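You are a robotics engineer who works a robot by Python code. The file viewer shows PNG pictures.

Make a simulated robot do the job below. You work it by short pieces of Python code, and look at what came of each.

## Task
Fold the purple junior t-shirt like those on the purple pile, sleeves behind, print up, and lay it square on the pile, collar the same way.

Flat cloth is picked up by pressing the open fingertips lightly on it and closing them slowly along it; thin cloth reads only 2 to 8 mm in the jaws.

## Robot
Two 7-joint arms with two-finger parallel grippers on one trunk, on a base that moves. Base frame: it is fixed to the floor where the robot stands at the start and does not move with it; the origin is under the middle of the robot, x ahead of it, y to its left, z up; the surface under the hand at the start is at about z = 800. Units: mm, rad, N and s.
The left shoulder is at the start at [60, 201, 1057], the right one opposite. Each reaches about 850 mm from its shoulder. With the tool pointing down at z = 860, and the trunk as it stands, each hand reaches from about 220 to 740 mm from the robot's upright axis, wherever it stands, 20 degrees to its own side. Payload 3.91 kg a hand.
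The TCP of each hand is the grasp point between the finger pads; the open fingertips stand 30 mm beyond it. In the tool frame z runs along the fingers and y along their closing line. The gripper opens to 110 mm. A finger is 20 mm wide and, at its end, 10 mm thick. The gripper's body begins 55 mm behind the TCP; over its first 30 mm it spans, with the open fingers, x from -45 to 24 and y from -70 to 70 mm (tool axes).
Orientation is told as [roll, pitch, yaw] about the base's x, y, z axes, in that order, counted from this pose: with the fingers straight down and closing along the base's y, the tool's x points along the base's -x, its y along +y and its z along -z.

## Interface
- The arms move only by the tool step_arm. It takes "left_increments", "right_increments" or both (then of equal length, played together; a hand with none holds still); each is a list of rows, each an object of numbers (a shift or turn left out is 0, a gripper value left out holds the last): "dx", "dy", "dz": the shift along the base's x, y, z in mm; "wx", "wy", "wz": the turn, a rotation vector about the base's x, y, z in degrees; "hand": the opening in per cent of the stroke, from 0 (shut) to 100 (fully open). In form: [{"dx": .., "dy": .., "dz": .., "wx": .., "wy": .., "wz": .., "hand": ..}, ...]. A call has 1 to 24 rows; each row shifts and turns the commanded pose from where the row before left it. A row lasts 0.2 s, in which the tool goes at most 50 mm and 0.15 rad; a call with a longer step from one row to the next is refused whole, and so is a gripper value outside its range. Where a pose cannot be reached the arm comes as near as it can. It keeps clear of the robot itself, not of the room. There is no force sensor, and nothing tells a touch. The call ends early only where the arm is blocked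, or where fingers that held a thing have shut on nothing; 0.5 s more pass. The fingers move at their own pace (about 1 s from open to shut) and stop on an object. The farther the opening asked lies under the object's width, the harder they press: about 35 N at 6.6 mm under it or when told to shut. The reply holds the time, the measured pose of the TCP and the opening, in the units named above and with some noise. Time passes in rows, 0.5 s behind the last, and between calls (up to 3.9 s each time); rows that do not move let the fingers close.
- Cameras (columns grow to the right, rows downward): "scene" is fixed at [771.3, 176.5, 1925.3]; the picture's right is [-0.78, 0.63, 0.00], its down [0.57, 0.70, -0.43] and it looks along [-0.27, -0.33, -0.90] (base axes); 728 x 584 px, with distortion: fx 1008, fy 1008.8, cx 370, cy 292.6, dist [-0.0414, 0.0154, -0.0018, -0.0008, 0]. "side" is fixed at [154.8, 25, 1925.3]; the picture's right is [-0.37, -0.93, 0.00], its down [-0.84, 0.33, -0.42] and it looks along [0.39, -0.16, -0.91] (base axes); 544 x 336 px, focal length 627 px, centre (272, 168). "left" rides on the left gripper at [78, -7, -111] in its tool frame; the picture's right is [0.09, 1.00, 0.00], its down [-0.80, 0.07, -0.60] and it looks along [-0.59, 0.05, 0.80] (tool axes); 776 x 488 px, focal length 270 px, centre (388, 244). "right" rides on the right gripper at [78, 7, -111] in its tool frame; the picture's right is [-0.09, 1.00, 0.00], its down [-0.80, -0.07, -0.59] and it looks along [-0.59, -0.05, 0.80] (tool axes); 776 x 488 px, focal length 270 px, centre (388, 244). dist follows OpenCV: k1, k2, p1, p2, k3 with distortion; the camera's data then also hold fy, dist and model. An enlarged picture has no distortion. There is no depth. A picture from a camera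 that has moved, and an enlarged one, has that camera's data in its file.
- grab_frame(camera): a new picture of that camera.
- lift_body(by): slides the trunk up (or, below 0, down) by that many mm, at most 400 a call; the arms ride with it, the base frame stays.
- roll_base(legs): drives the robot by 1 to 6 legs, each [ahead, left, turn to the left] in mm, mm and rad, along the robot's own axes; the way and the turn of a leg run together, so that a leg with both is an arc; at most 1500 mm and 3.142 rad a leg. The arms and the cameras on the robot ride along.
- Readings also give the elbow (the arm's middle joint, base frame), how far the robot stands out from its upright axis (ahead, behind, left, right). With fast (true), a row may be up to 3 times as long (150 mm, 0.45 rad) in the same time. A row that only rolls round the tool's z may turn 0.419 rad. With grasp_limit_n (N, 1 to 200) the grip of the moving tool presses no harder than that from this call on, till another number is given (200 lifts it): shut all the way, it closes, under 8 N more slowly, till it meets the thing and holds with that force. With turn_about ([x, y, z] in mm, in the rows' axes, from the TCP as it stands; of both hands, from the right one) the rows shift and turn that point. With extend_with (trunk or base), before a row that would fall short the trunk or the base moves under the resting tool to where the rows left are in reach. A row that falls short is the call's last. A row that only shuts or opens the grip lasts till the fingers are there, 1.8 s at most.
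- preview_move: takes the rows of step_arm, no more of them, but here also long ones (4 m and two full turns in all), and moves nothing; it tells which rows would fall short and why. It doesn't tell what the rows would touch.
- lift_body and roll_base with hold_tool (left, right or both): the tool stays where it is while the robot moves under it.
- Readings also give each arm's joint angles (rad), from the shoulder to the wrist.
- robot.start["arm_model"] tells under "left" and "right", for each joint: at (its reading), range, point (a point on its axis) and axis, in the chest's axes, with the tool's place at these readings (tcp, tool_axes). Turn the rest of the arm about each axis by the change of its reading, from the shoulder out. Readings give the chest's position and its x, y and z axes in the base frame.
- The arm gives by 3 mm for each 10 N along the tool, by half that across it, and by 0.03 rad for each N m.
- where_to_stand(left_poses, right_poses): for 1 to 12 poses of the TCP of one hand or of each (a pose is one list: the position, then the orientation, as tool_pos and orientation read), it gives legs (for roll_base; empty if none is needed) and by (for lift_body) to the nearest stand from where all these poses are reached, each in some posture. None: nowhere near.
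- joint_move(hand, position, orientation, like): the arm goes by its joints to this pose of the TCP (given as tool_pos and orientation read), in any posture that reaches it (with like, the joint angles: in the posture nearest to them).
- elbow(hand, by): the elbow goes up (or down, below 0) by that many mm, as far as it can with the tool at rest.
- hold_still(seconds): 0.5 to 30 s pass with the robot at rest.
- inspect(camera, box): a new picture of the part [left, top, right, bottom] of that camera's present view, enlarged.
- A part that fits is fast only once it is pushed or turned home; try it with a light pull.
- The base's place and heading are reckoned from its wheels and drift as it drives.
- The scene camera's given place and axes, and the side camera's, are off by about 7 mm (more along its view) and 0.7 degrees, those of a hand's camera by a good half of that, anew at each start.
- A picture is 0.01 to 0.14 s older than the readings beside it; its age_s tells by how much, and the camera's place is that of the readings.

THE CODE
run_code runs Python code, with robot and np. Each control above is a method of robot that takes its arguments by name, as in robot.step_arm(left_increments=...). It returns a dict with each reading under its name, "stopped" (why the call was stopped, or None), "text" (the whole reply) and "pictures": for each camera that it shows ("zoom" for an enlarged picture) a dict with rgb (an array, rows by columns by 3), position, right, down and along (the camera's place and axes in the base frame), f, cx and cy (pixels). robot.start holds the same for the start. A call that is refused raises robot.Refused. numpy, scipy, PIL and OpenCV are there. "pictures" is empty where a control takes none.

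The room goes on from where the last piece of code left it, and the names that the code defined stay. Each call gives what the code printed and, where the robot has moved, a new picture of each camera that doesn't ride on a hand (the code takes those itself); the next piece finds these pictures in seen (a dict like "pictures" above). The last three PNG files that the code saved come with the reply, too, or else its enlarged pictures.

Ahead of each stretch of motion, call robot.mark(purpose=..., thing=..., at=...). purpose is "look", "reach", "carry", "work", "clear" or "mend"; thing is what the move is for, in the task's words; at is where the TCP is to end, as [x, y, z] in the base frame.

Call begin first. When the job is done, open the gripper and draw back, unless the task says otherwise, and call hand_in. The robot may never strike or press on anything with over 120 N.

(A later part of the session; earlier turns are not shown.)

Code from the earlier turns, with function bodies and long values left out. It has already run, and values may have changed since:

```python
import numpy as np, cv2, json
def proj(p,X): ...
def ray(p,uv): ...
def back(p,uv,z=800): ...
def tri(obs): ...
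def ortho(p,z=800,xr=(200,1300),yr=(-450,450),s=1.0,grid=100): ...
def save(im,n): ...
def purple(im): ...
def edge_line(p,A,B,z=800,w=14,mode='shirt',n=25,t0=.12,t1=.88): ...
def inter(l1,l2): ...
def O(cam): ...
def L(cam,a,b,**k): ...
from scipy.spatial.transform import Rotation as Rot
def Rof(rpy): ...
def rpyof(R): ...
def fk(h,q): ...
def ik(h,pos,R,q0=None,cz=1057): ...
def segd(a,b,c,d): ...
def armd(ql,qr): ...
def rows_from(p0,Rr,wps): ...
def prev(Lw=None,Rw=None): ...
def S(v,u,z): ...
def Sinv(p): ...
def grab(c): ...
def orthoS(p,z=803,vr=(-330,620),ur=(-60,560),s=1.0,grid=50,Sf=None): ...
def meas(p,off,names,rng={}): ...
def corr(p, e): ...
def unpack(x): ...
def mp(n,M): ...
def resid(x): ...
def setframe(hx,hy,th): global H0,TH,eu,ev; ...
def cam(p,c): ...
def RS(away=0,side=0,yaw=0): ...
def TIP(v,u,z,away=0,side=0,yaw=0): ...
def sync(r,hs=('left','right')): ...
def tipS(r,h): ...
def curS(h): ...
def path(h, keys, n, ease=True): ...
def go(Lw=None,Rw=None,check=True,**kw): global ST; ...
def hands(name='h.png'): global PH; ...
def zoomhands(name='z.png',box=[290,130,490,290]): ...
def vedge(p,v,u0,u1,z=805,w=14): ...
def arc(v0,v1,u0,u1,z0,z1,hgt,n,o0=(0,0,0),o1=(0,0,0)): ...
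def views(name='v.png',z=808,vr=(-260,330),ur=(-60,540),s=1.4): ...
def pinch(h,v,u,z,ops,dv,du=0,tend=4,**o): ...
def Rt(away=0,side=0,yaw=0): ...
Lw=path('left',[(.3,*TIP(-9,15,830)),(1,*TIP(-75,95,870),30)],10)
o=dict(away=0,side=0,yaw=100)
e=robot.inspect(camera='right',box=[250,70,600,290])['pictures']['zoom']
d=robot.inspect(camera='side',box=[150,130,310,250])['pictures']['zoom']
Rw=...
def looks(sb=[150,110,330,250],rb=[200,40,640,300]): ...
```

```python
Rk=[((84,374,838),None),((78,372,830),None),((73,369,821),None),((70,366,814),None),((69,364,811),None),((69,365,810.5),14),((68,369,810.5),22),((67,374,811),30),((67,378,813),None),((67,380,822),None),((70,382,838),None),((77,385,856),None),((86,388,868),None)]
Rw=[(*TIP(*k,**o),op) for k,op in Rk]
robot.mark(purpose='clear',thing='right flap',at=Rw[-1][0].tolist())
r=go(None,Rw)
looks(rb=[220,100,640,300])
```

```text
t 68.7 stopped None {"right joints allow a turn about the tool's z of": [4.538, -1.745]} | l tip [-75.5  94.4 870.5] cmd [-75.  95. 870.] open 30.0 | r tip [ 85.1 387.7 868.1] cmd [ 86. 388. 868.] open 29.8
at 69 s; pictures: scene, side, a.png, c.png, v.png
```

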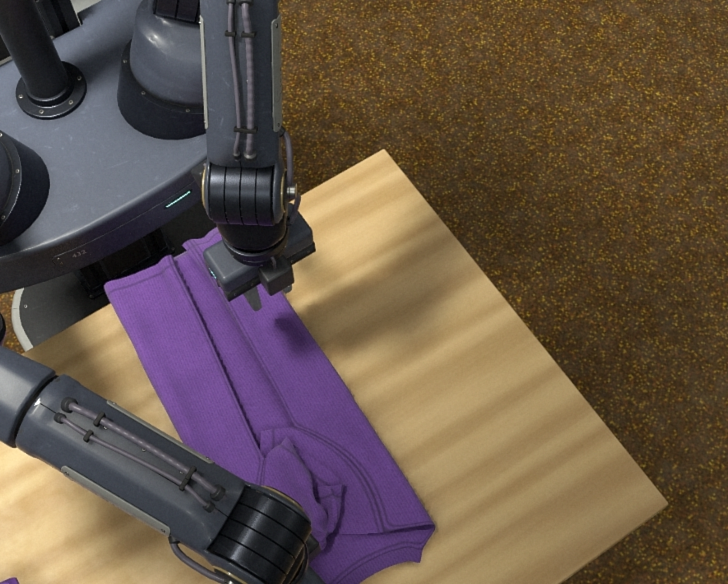

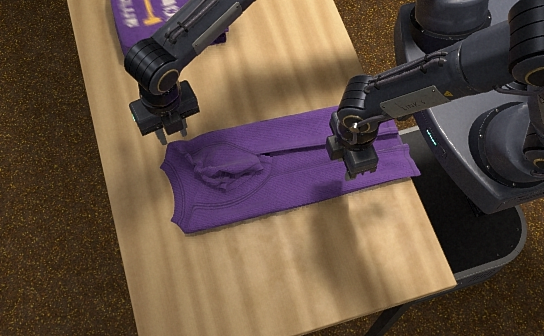

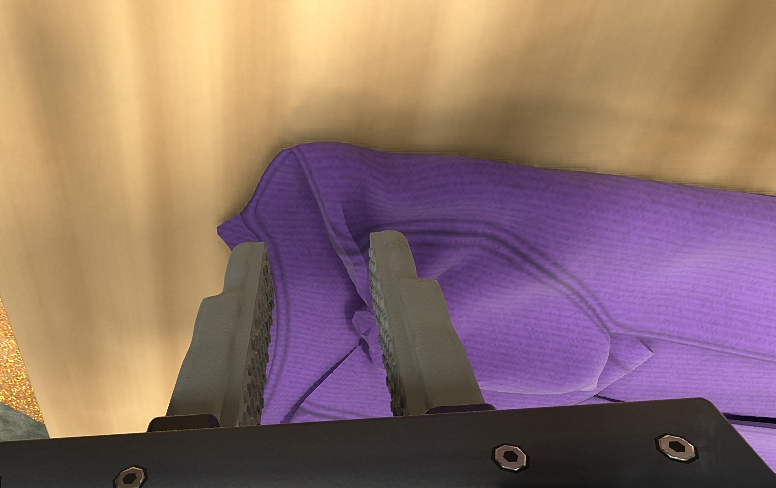

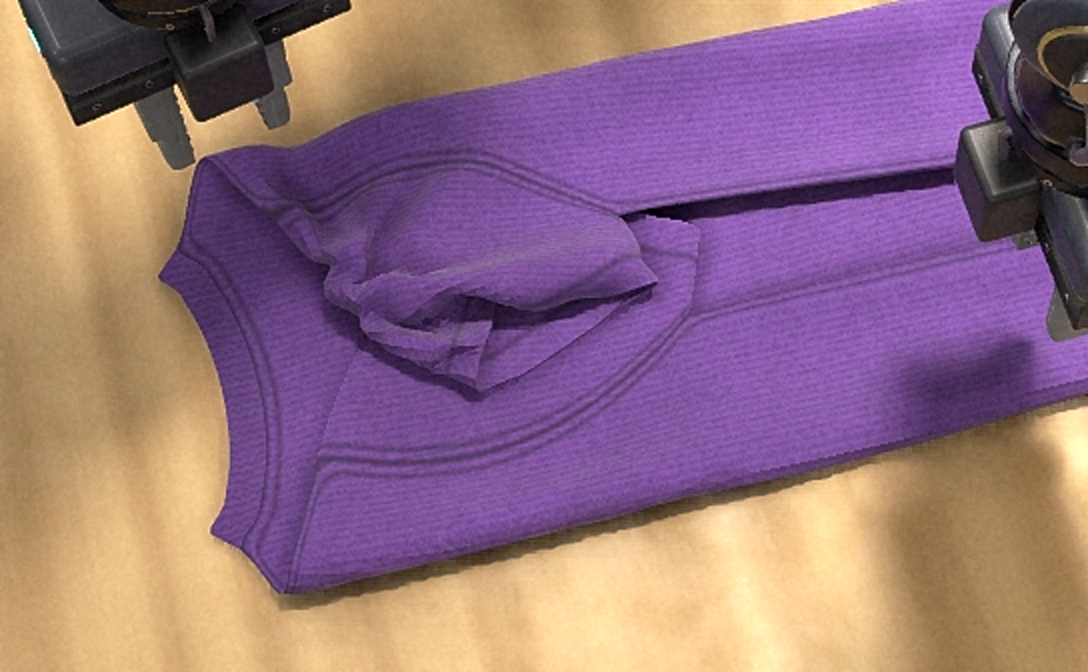

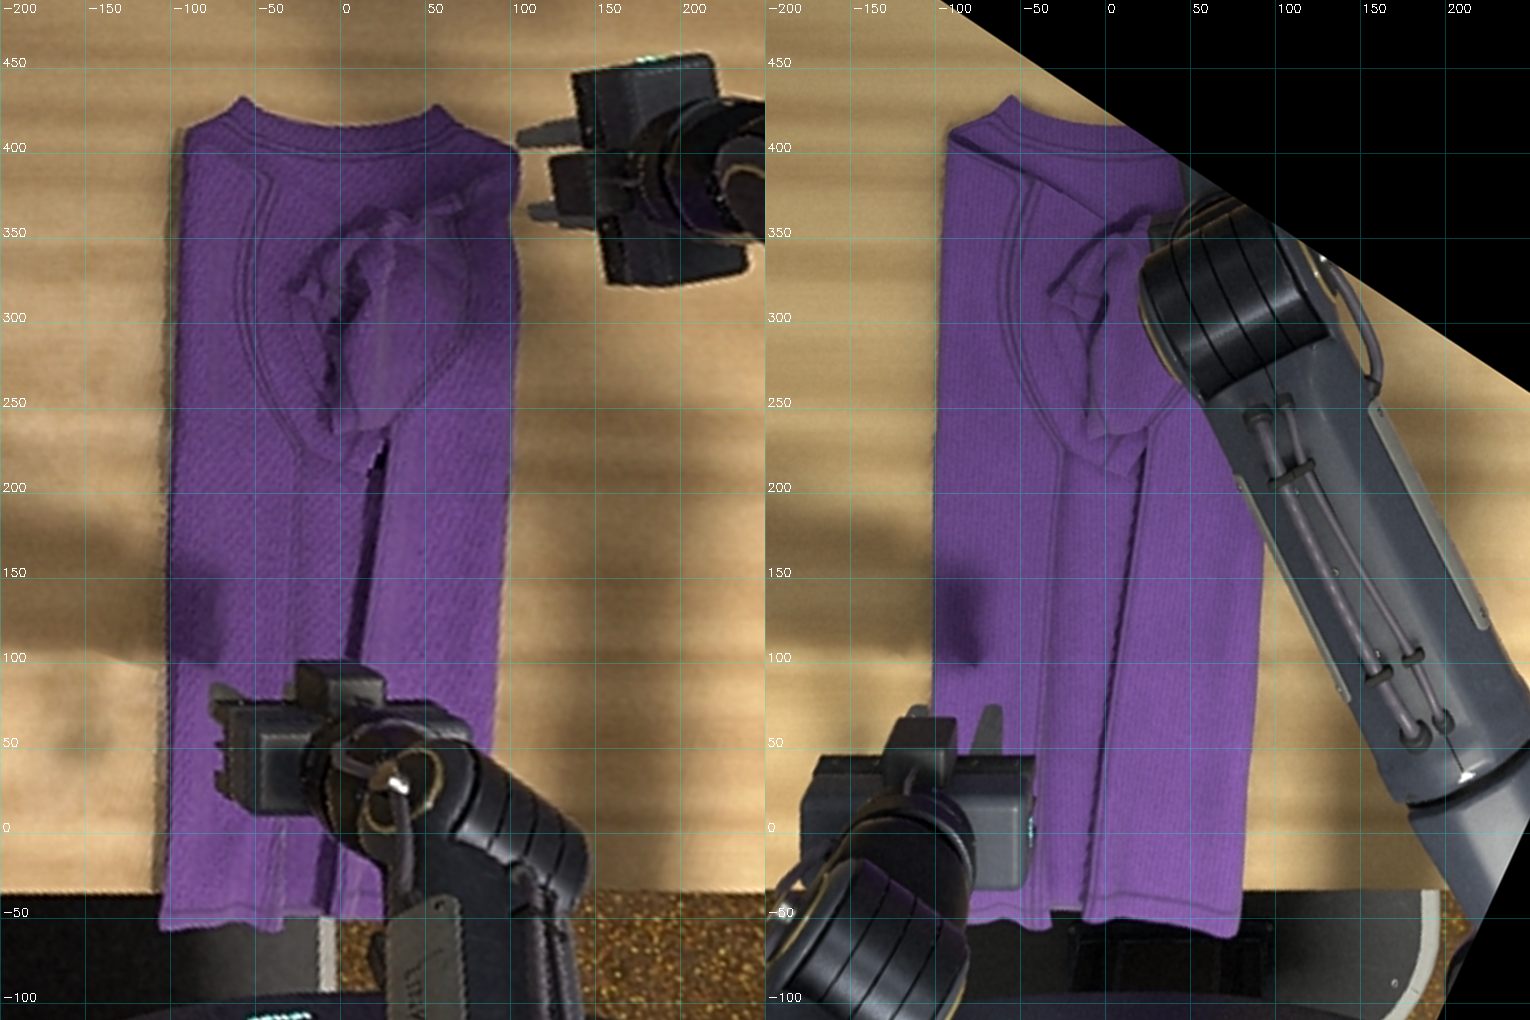

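```python
c=robot.inspect(camera='scene',box=[240,410,390,570])['pictures']['zoom']; save(np.clip(c['rgb']*1.6,0,255).astype('u1'),'b.png')
d=robot.inspect(camera='side',box=[180,135,280,200])['pictures']['zoom']; save(cv2.resize(np.clip(d['rgb']*1.6,0,255).astype('u1'),None,fx=2,fy=2,interpolation=cv2.INTER_CUBIC),'c.png')
```

```text
at 69 s; pictures: b.png, c.png
```

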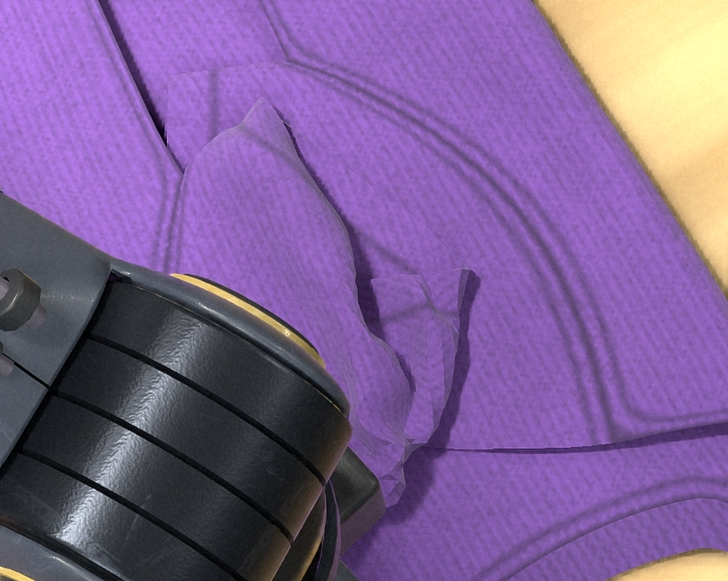

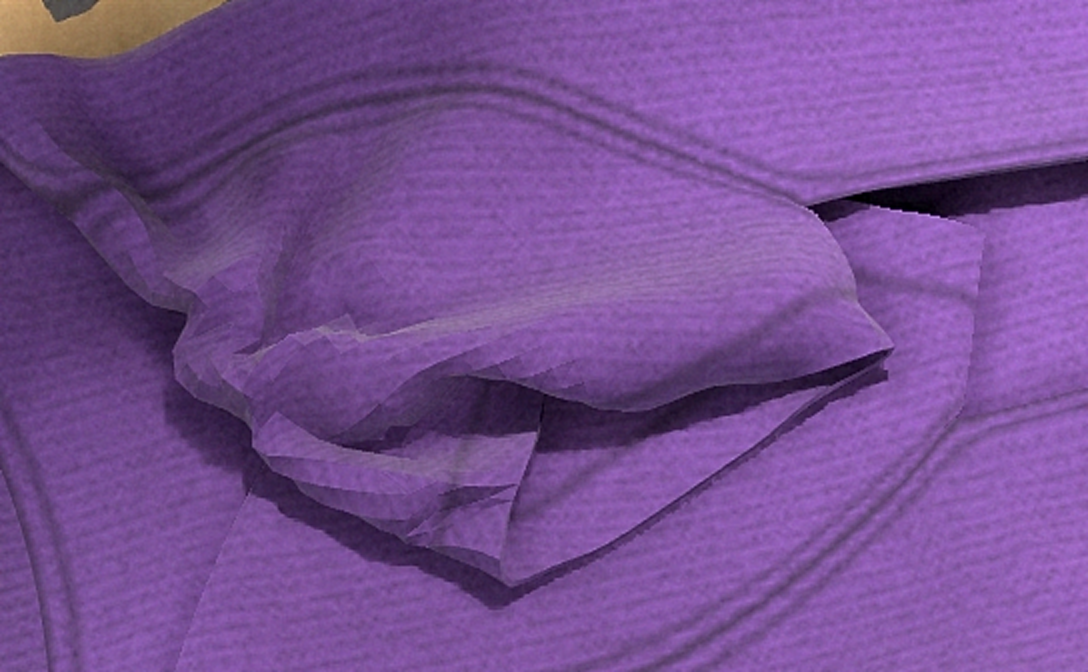

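```python
D,Cc=cam(d,'side'),cam(c,'scene')
for n,o_ in dict(kink=[(D,(255,291.5)),(Cc,(470,270))],lowcorner=[(D,(446,175)),(Cc,(262,99))],seamkink=[(D,(127,218)),(Cc,(410,443))],edge=[(D,(270,215)),(Cc,(385,277))],k2=[(D,(257,243)),(Cc,(420,275))],cuffmid=[(D,(315,205)),(Cc,(352,240))],seam2=[(D,(88,180)),(Cc,(398,500))]).items():
    X,res=tri(o_); print(n,np.round(Sinv(X),1),res)
kw=dict(z=818,vr=(-70,110),ur=(210,400),s=4.5,grid=20)
save(np.clip(1.5*np.hstack([orthoS(D,**kw),orthoS(Cc,**kw)]),0,255).astype('u1'),'a.png')
```

```text
kink [-33.5 316.9 813. ] [0.7 0.7]
lowcorner [ -8.8 234.9 814.3] [0.1 0.1]
seamkink [ 10.3 353.3 812.5] [1.1 1.1]
edge [ -9.2 305.  821.2] [1.9 1.9]
k2 [-18.8 311.7 822. ] [0.8 0.8]
cuffmid [ -7.5 287.5 815. ] [2.1 2.1]
seam2 [ 24.  365.7 822.9] [1. 1.]
at 69 s; pictures: a.png
```

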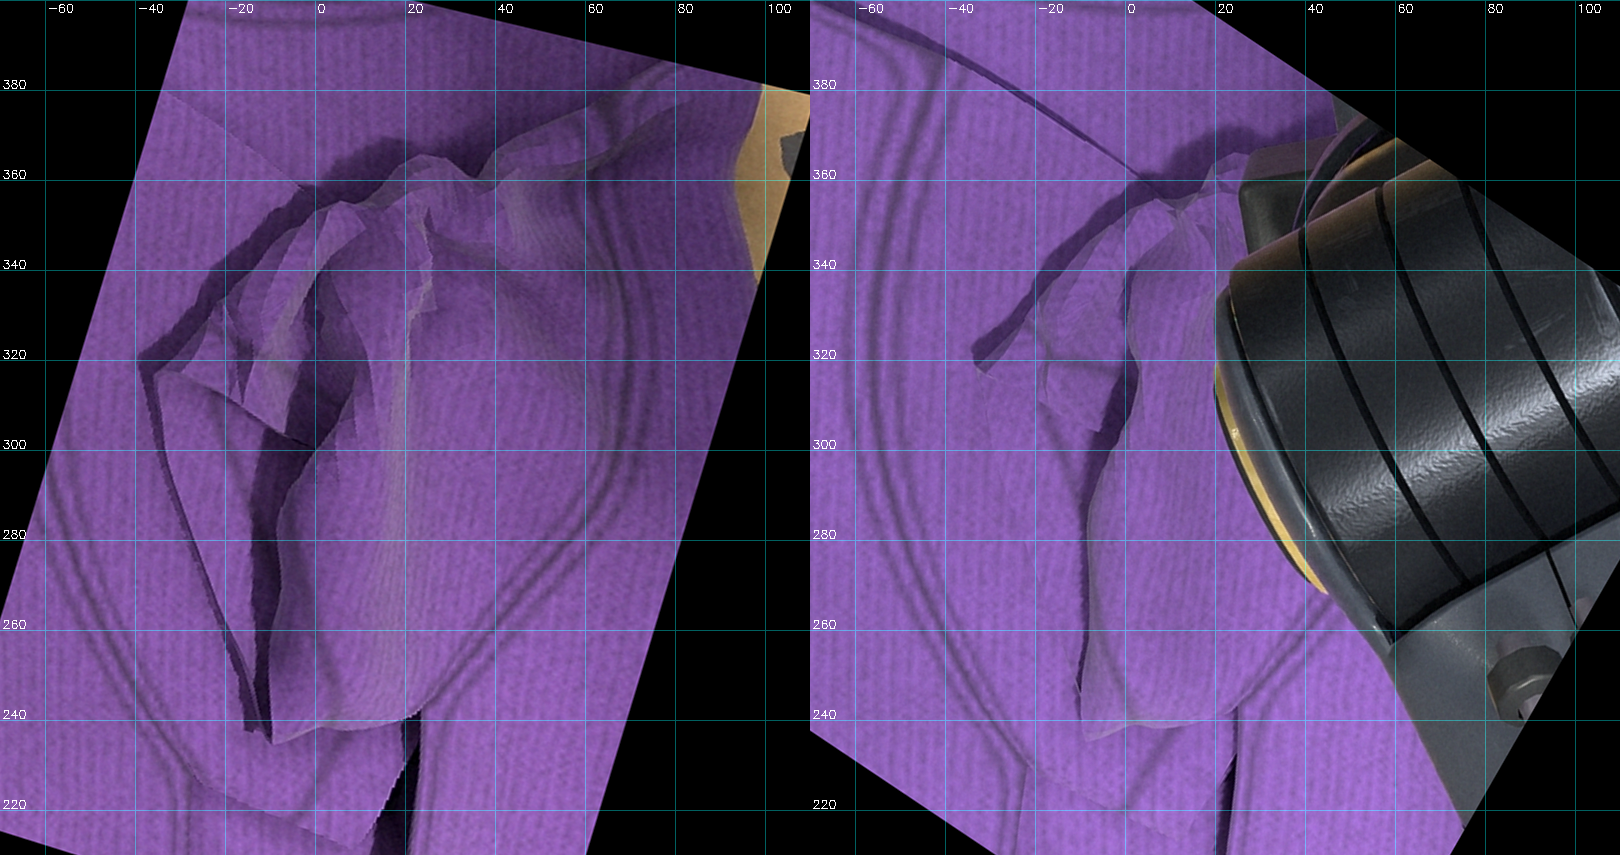

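```python
oL=dict(away=0,side=0,yaw=-90); oR=dict(away=0,side=0,yaw=90)
Lw=path('left',[(.6,*TIP(-88,320,880,0,0,-58),34),(1,*TIP(-84,401,828,**oL),34)],16)
Rw=path('right',[(1,*TIP(99,394,828,**oR),34)],16)
robot.mark(purpose='reach',thing='shoulders of the t-shirt',at=Lw[-1][0].tolist())
r=go(Lw,Rw)
hands()
save(np.clip(1.3*np.hstack([orthoS(cam(PH['left'],'left'),z=806,vr=(-150,0),ur=(320,470),s=5,grid=10),orthoS(cam(PH['right'],'right'),z=806,vr=(10,160),ur=(320,470),s=5,grid=10)]),0,255).astype('u1'),'a.png')
```

```text
t 72.4 stopped None {"left joints allow a turn about the tool's z of": [1.745, -4.538], "right joints allow a turn about the tool's z of": [4.363, -1.92]} | l tip [-84.3 399.8 828. ] cmd [-84. 401. 828.] open 33.2 | r tip [ 98.1 393.5 828. ] cmd [ 99. 394. 828.] open 32.8
at 72 s; pictures: scene, side, h.png, a.png
```

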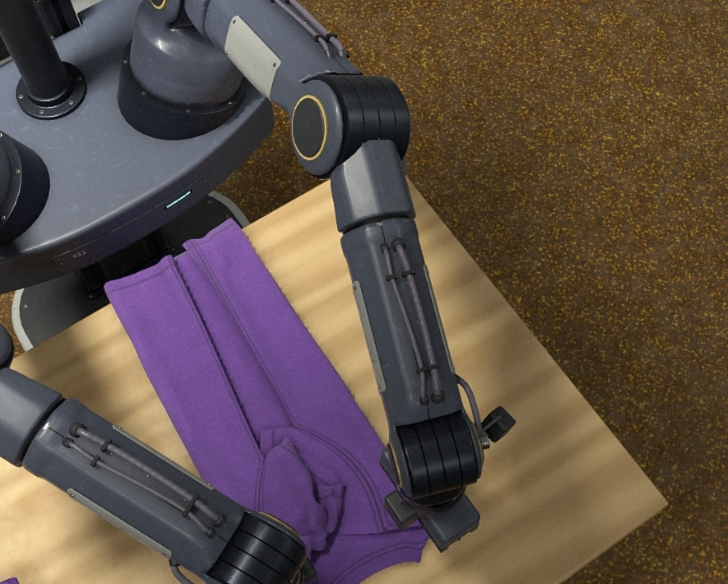

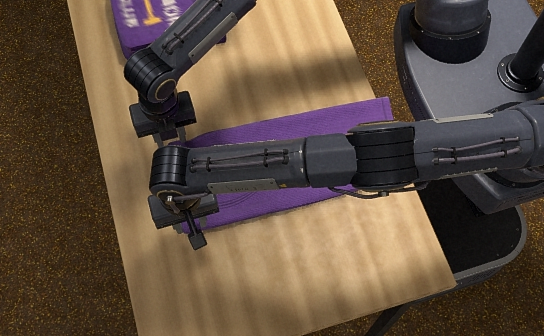

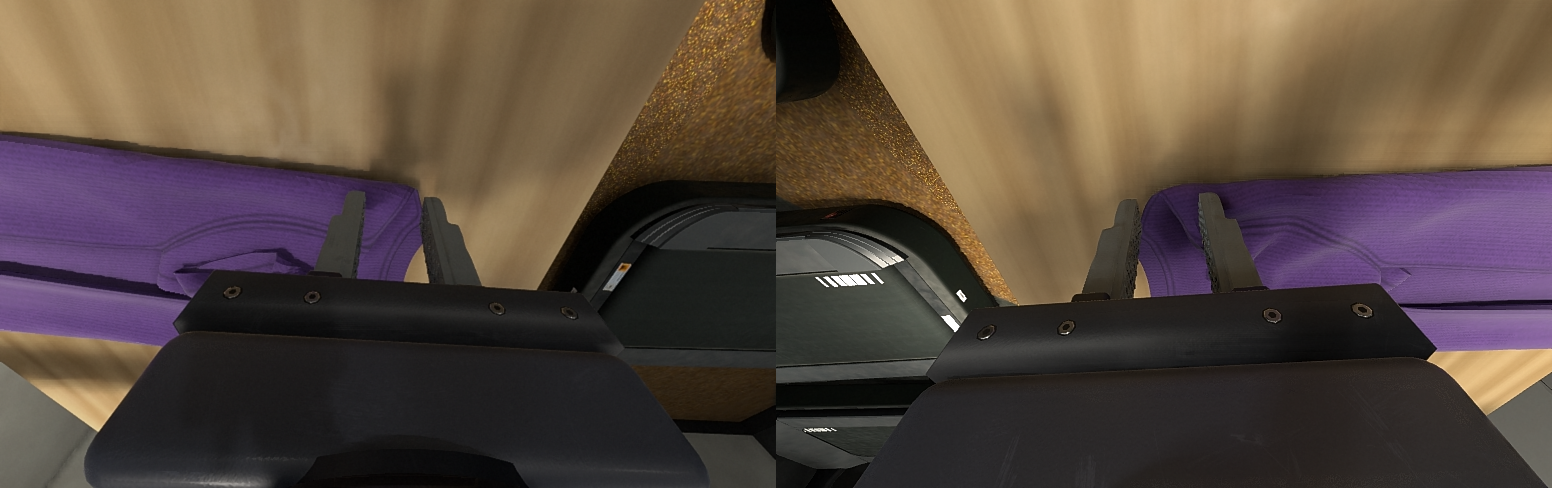

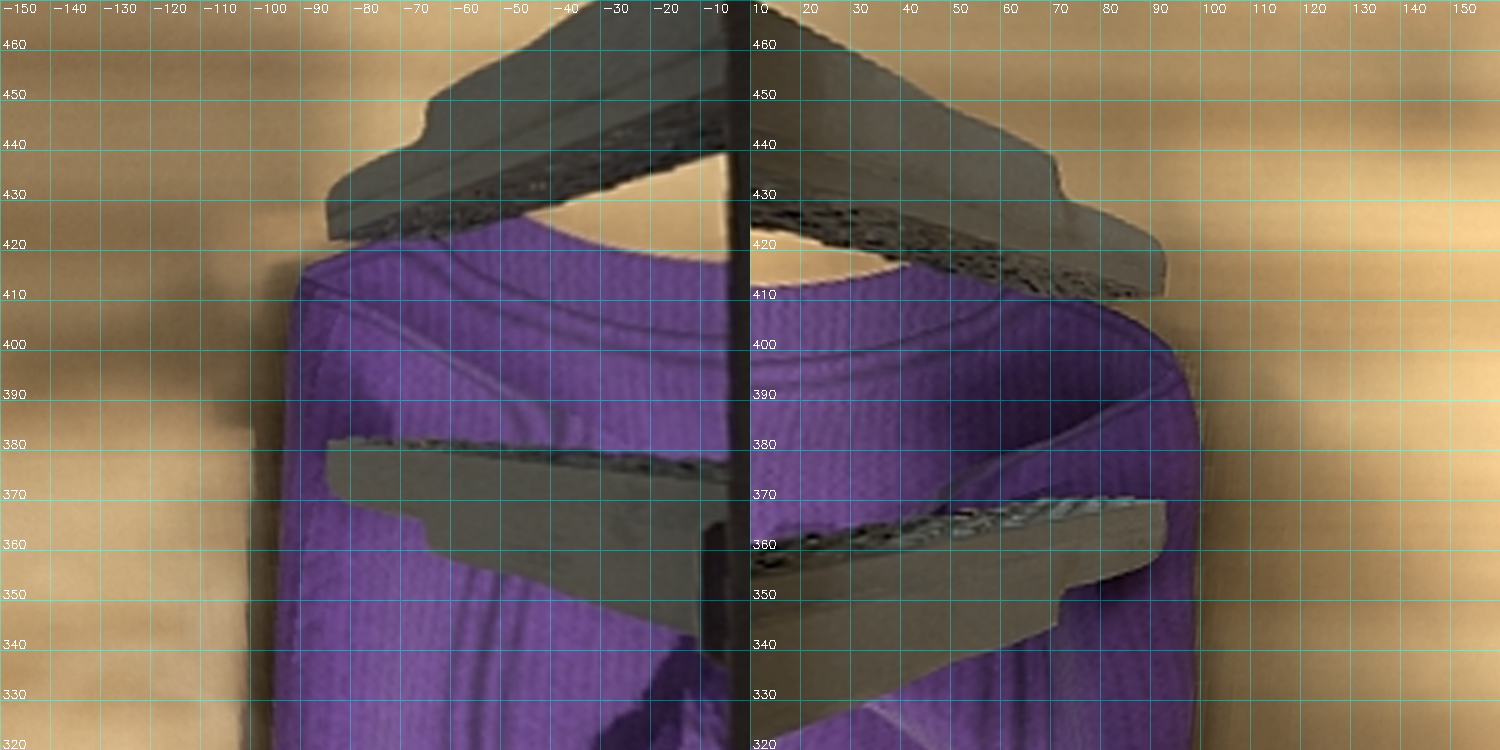

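```python
ops=[30,26,22,18,14,0,None,None]
Lw=[(*TIP(-84,402,819,**oL),None),(*TIP(-84,403,809,**oL),None),(*TIP(-84,403,803.5,**oL),None),(*TIP(-84,403,802.3,**oL),None),(*TIP(-84,402,802.3,**oL),None)]+pinch('left',-84,401,802.3,ops,0,-11,tend=7,**oL)
Rw=[(*TIP(95,393,819,**oR),None),(*TIP(92,392,809,**oR),None),(*TIP(92,392,803.5,**oR),None),(*TIP(92,392,802.3,**oR),None),(*TIP(92,391,802.3,**oR),None)]+pinch('right',92,390,802.3,ops,0,-11,tend=7,**oR)
robot.mark(purpose='work',thing='pinch the shoulders of the t-shirt',at=Lw[-1][0].tolist())
r=go(Lw,Rw,grasp_limit_n=25)
a,b=zoomhands(box=[270,120,510,300])
save(np.clip(1.5*np.hstack([a['rgb'],b['rgb']]),0,255).astype('u1'),'z.png')
```

```text
t 75.8 stopped None {"left joints allow a turn about the tool's z of": [1.92, -4.538], "right joints allow a turn about the tool's z of": [4.363, -1.92]} | l tip [-84.1 390.1 804.6] cmd [-84.  390.  802.3] open 2.2 | r tip [ 90.7 378.8 804.7] cmd [ 92.  379.  802.3] open 2.2
at 76 s; pictures: scene, side, z.png
```

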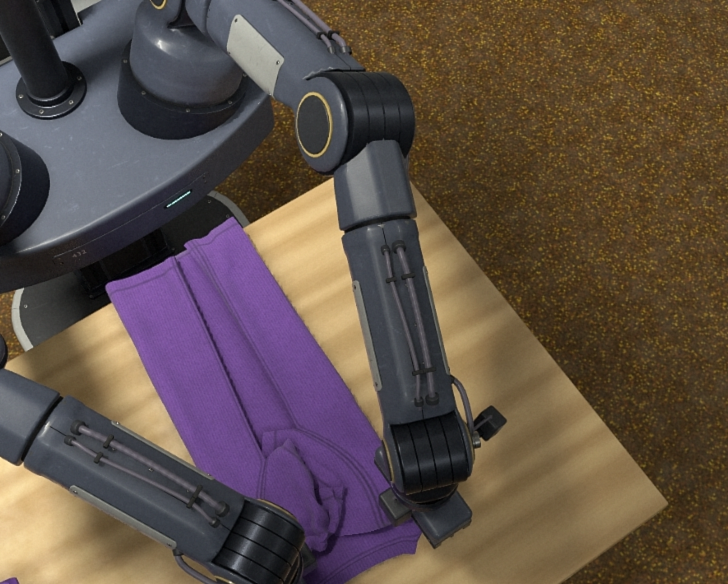

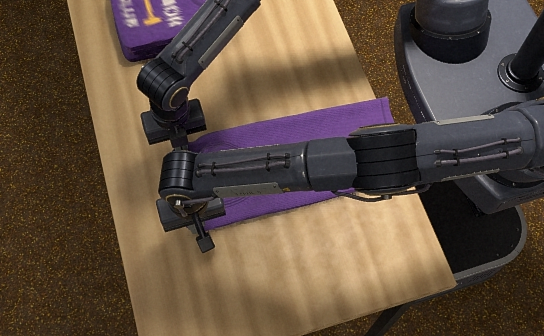

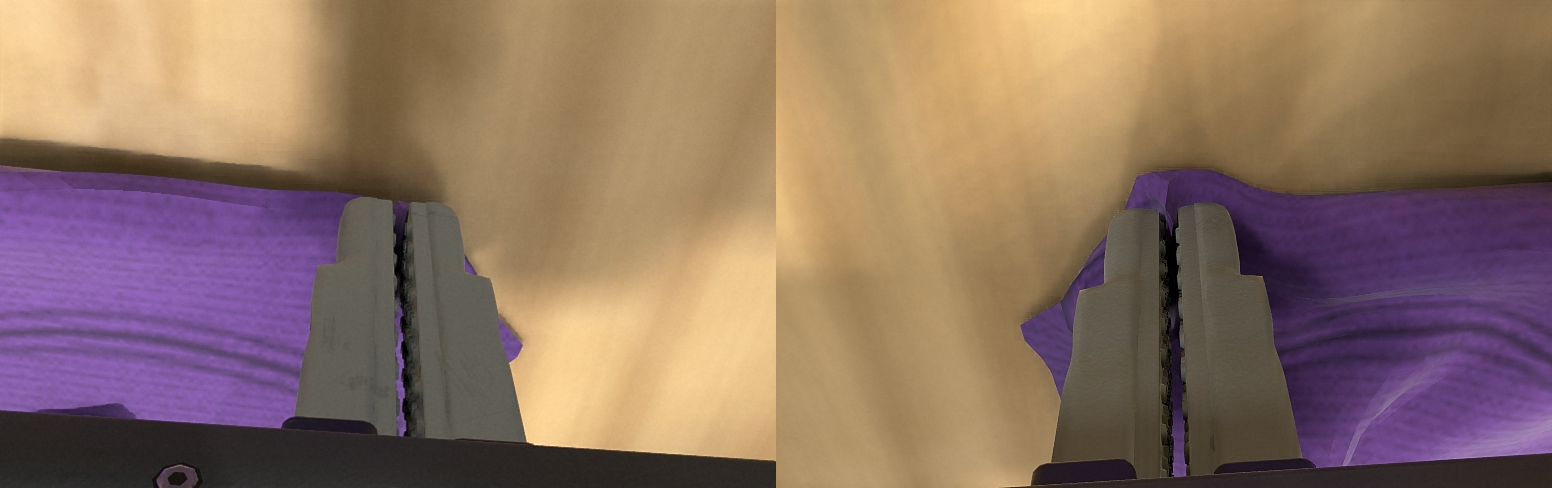

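```python
ks=[(0,810),(-1,820),(-5,832),(-12,843),(-23,851),(-37,856),(-53,858),(-70,858),(-86,858),(-98,858),(-104,858)]
Lw=[(*TIP(-84+0.045*du,390+du,z,**oL),None) for du,z in ks]
Rw=[(*TIP(92+0.035*du,379+du,z,**oR),None) for du,z in ks]
robot.mark(purpose='work',thing='fold the collar half over onto the hem half',at=TIP(-103,-30,822,**oL)[0].tolist())
r=go(Lw,Rw)
hands(); 
a,b=zoomhands(box=[170,100,610,300])
save(np.clip(1.5*np.hstack([a['rgb'],b['rgb']]),0,255).astype('u1'),'z.png')
views(vr=(-200,250),ur=(-110,490),s=1.7);
```

```text
t 78.3 stopped None {"left joints allow a turn about the tool's z of": [2.269, -4.887], "right joints allow a turn about the tool's z of": [4.887, -2.269]} | l tip [-88.5 285.4 858. ] cmd [-88.7 286.  858. ] open 2.2 | r tip [ 87.7 274.3 858.9] cmd [ 88.4 275.  858. ] open 2.2
at 78 s; pictures: scene, side, h.png, z.png, v.png
```

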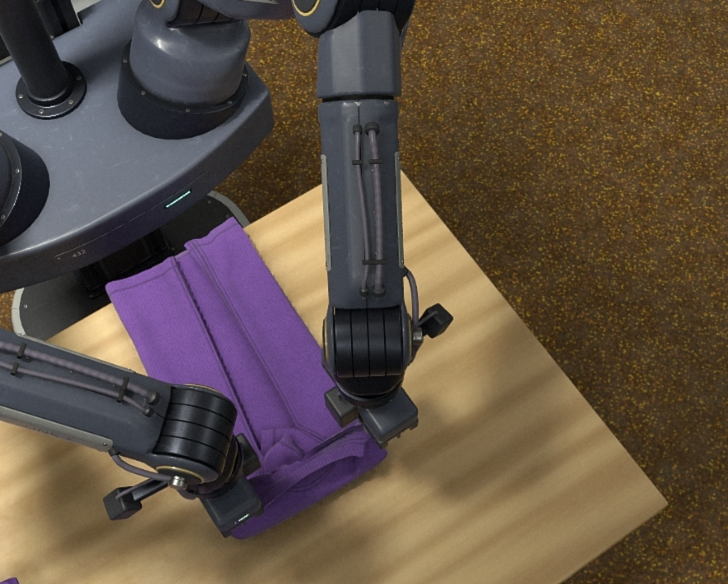

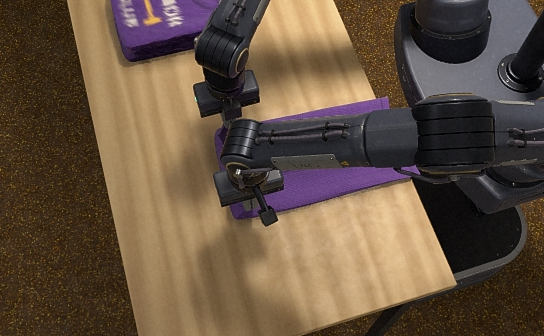

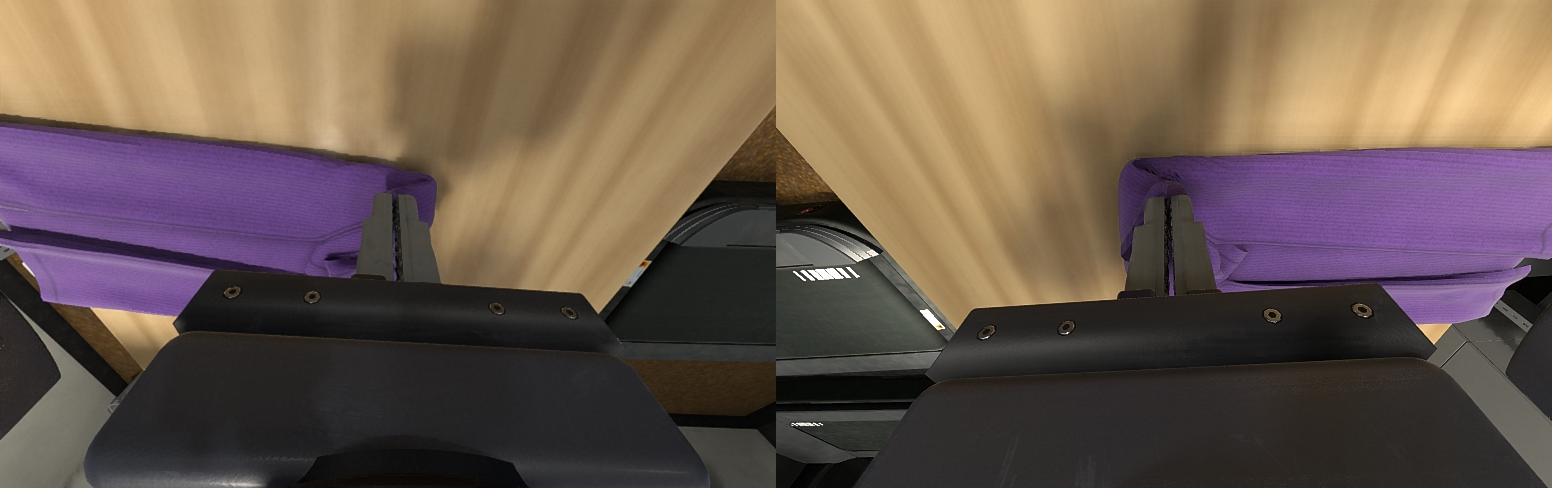

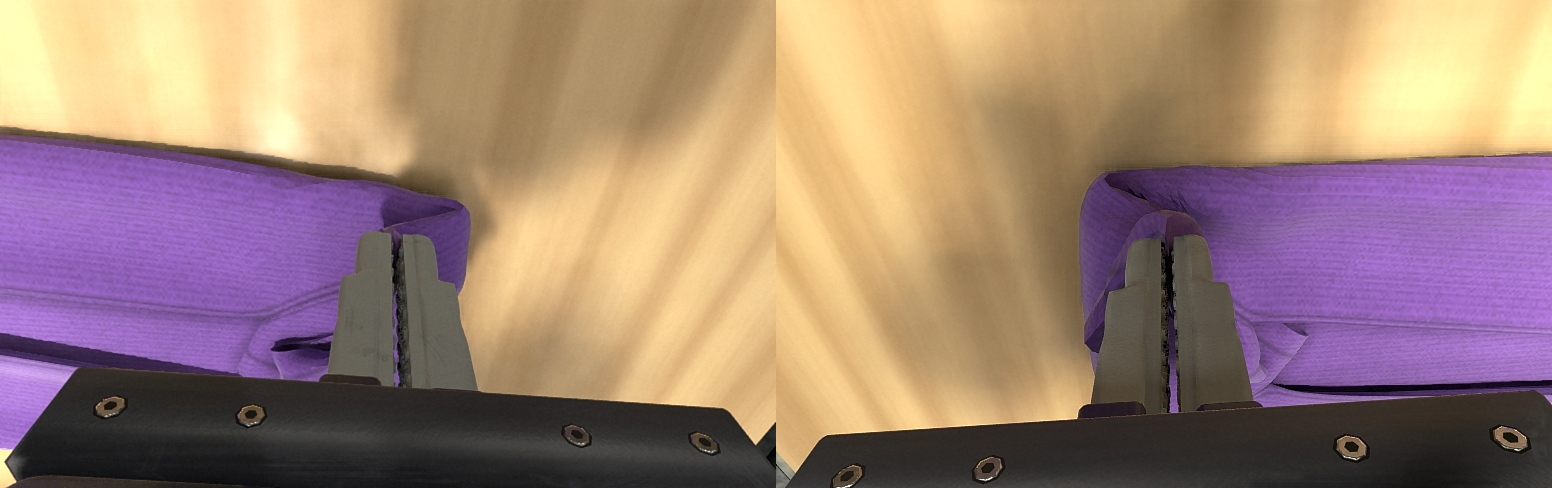

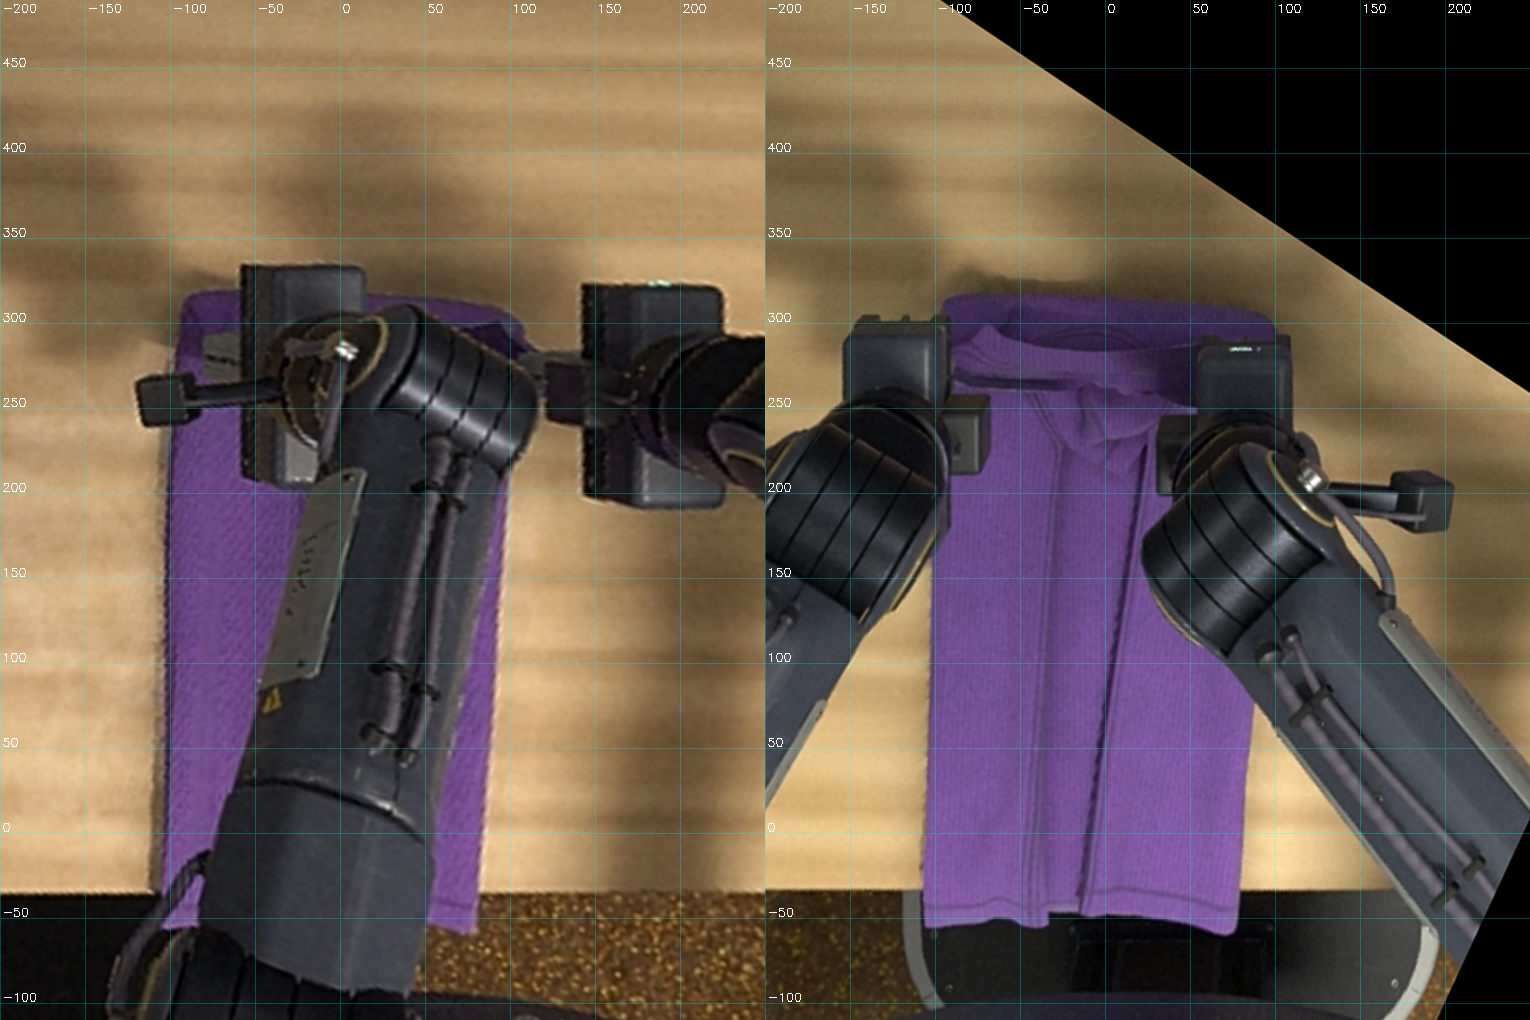

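```python
def TIP(v,u,z,away=0,side=0,yaw=0,turn=0):
    R=Rot.from_euler('z',turn,degrees=True).as_matrix()@RS(away,side,yaw); return S(v,u,z)-30*R[:,2],R
for back_ in (260,290,330):
  for aw,tn in ((80,15),(90,15),(80,0)):
    dv=22
    Lw=[(*TIP(-103+dv,-30+back_,822,0,0,-90),),(*TIP(-103+dv,-100+back_,820,20,0,-90),),(*TIP(-95+dv,-100+back_,810,aw*.7,0,-90,-tn*.7),),(*TIP(-88+dv,-90+back_,795,aw,0,-90,-tn),),(*TIP(-80+dv,-40+back_,795,aw,0,-90,-tn),),(*TIP(-80+dv,100+back_,1090,65,0,-90,-tn),)]
    Rw=[(*TIP(80+dv,-38+back_,822,0,0,90),),(*TIP(80+dv,-100+back_,820,20,0,90),),(*TIP(72+dv,-100+back_,810,aw*.7,0,90,tn*.7),),(*TIP(66+dv,-90+back_,795,aw,0,90,tn),),(*TIP(58+dv,-40+back_,795,aw,0,90,tn),),(*TIP(58+dv,100+back_,1090,65,0,90,tn),)]
    print(back_,aw,tn,prev(Lw,Rw)[:500])
```

```text
260 80 15 left hand would fall short: row 4, 5 (row 4: the arm would meet the robot's body; short by 12.0 mm and 0.192 rad; another posture of the arm reaches the last pose; with extend_with the robot looks for a place from which the rows are in reach)
right hand would fall short: row 3, 4, 5, 6 (row 3: joint 5 at its end (1 is at the shoulder); short by 2.0 mm and 0.052 rad; another posture of the arm reaches the last pose; with extend_with the robot looks for a place from which the rows are in reach)
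260 90 15 left hand would fall short: row 4 (row 4: the arm would meet the robot's body; short by 26.0 mm and 0.419 rad; another posture of the arm reaches the last pose; with extend_with the robot looks for a place from which the rows are in reach)
right hand would fall short: row 4 (row 4: the arm would meet the robot's body; short by 27.0 mm and 0.436 rad; another posture of the arm reaches the last pose; with extend_with the robot looks for a place from which the rows are in reach)
260 80 0 left hand would fall short: row 4, 5 (row 4: the arm would meet the robot's body; short by 18.0 mm and 0.279 rad; another posture of the arm reaches the last pose; with extend_with the robot looks for a place from which the rows are in reach)
right hand would fall short: row 4, 5 (row 4: the arm would meet the robot's body; short by 18.0 mm and 0.279 rad; another posture of the arm reaches the last pose; with extend_with the robot looks for a place from which the rows are in reach)
290 80 15 right hand would fall short: row 4, 5, 6 (row 4: joint 5 at its end (1 is at the shoulder); short by 29.0 mm and 0.471 rad; another posture of the arm reaches the last pose; with extend_with the robot looks for a place from which the rows are in reach)
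290 90 15 every row is in reach
290 80 0 every row is in reach
330 80 15 every row is in reach
330 90 15 right hand would fall short: row 3, 4, 5, 6 (row 3: joint 5 at its end (1 is at the shoulder); short by 6.0 mm and 0.14 rad; another posture of the arm reaches the last pose; with extend_with the robot looks for a place from which the rows are in reach)
330 80 0 every row is in reach
at 78 s; pictures: scene, side
```

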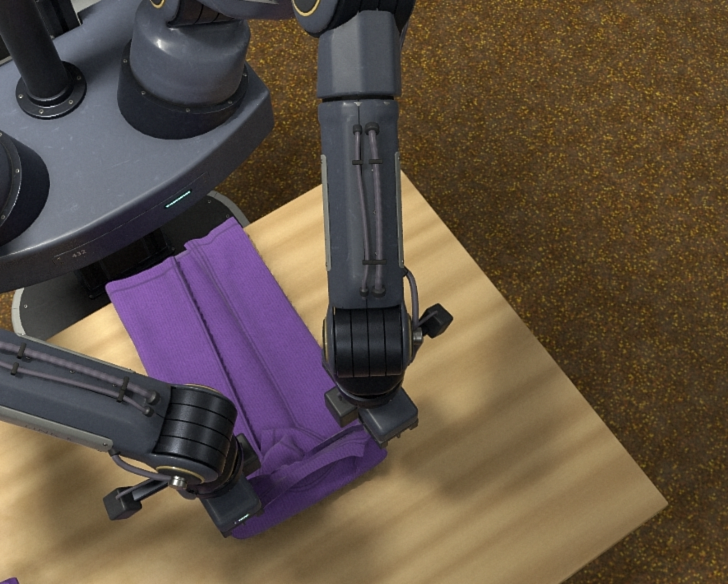

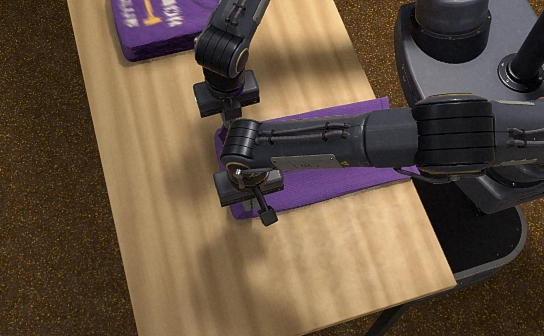

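```python
robot.mark(purpose='work',thing='fold the collar half over onto the hem half',at=TIP(-103,-15,858,**oL)[0].tolist())
r=robot.roll_base(legs=[[-300,19,0]]); ST=r
print(r['stopped'],r['robot x, y, heading'],r.get('cut short'),tipS(r,'left'),tipS(r,'right'),r['left_opening'],r['right_opening'])
sync(r)
hands(); 
a,b=zoomhands(box=[170,100,610,300])
save(np.clip(1.5*np.hstack([a['rgb'],b['rgb']]),0,255).astype('u1'),'z.png')
views(vr=(-200,250),ur=(-150,300),s=1.8,z=812);
```

```text
None [560.8, -952.5, 1.489] None [-99.6811217  -11.08098202 858.60012   ] [ 76.45986203 -23.38243301 858.70006   ] 2.2 2.2
at 82 s; pictures: scene, side, h.png, z.png, v.png
```

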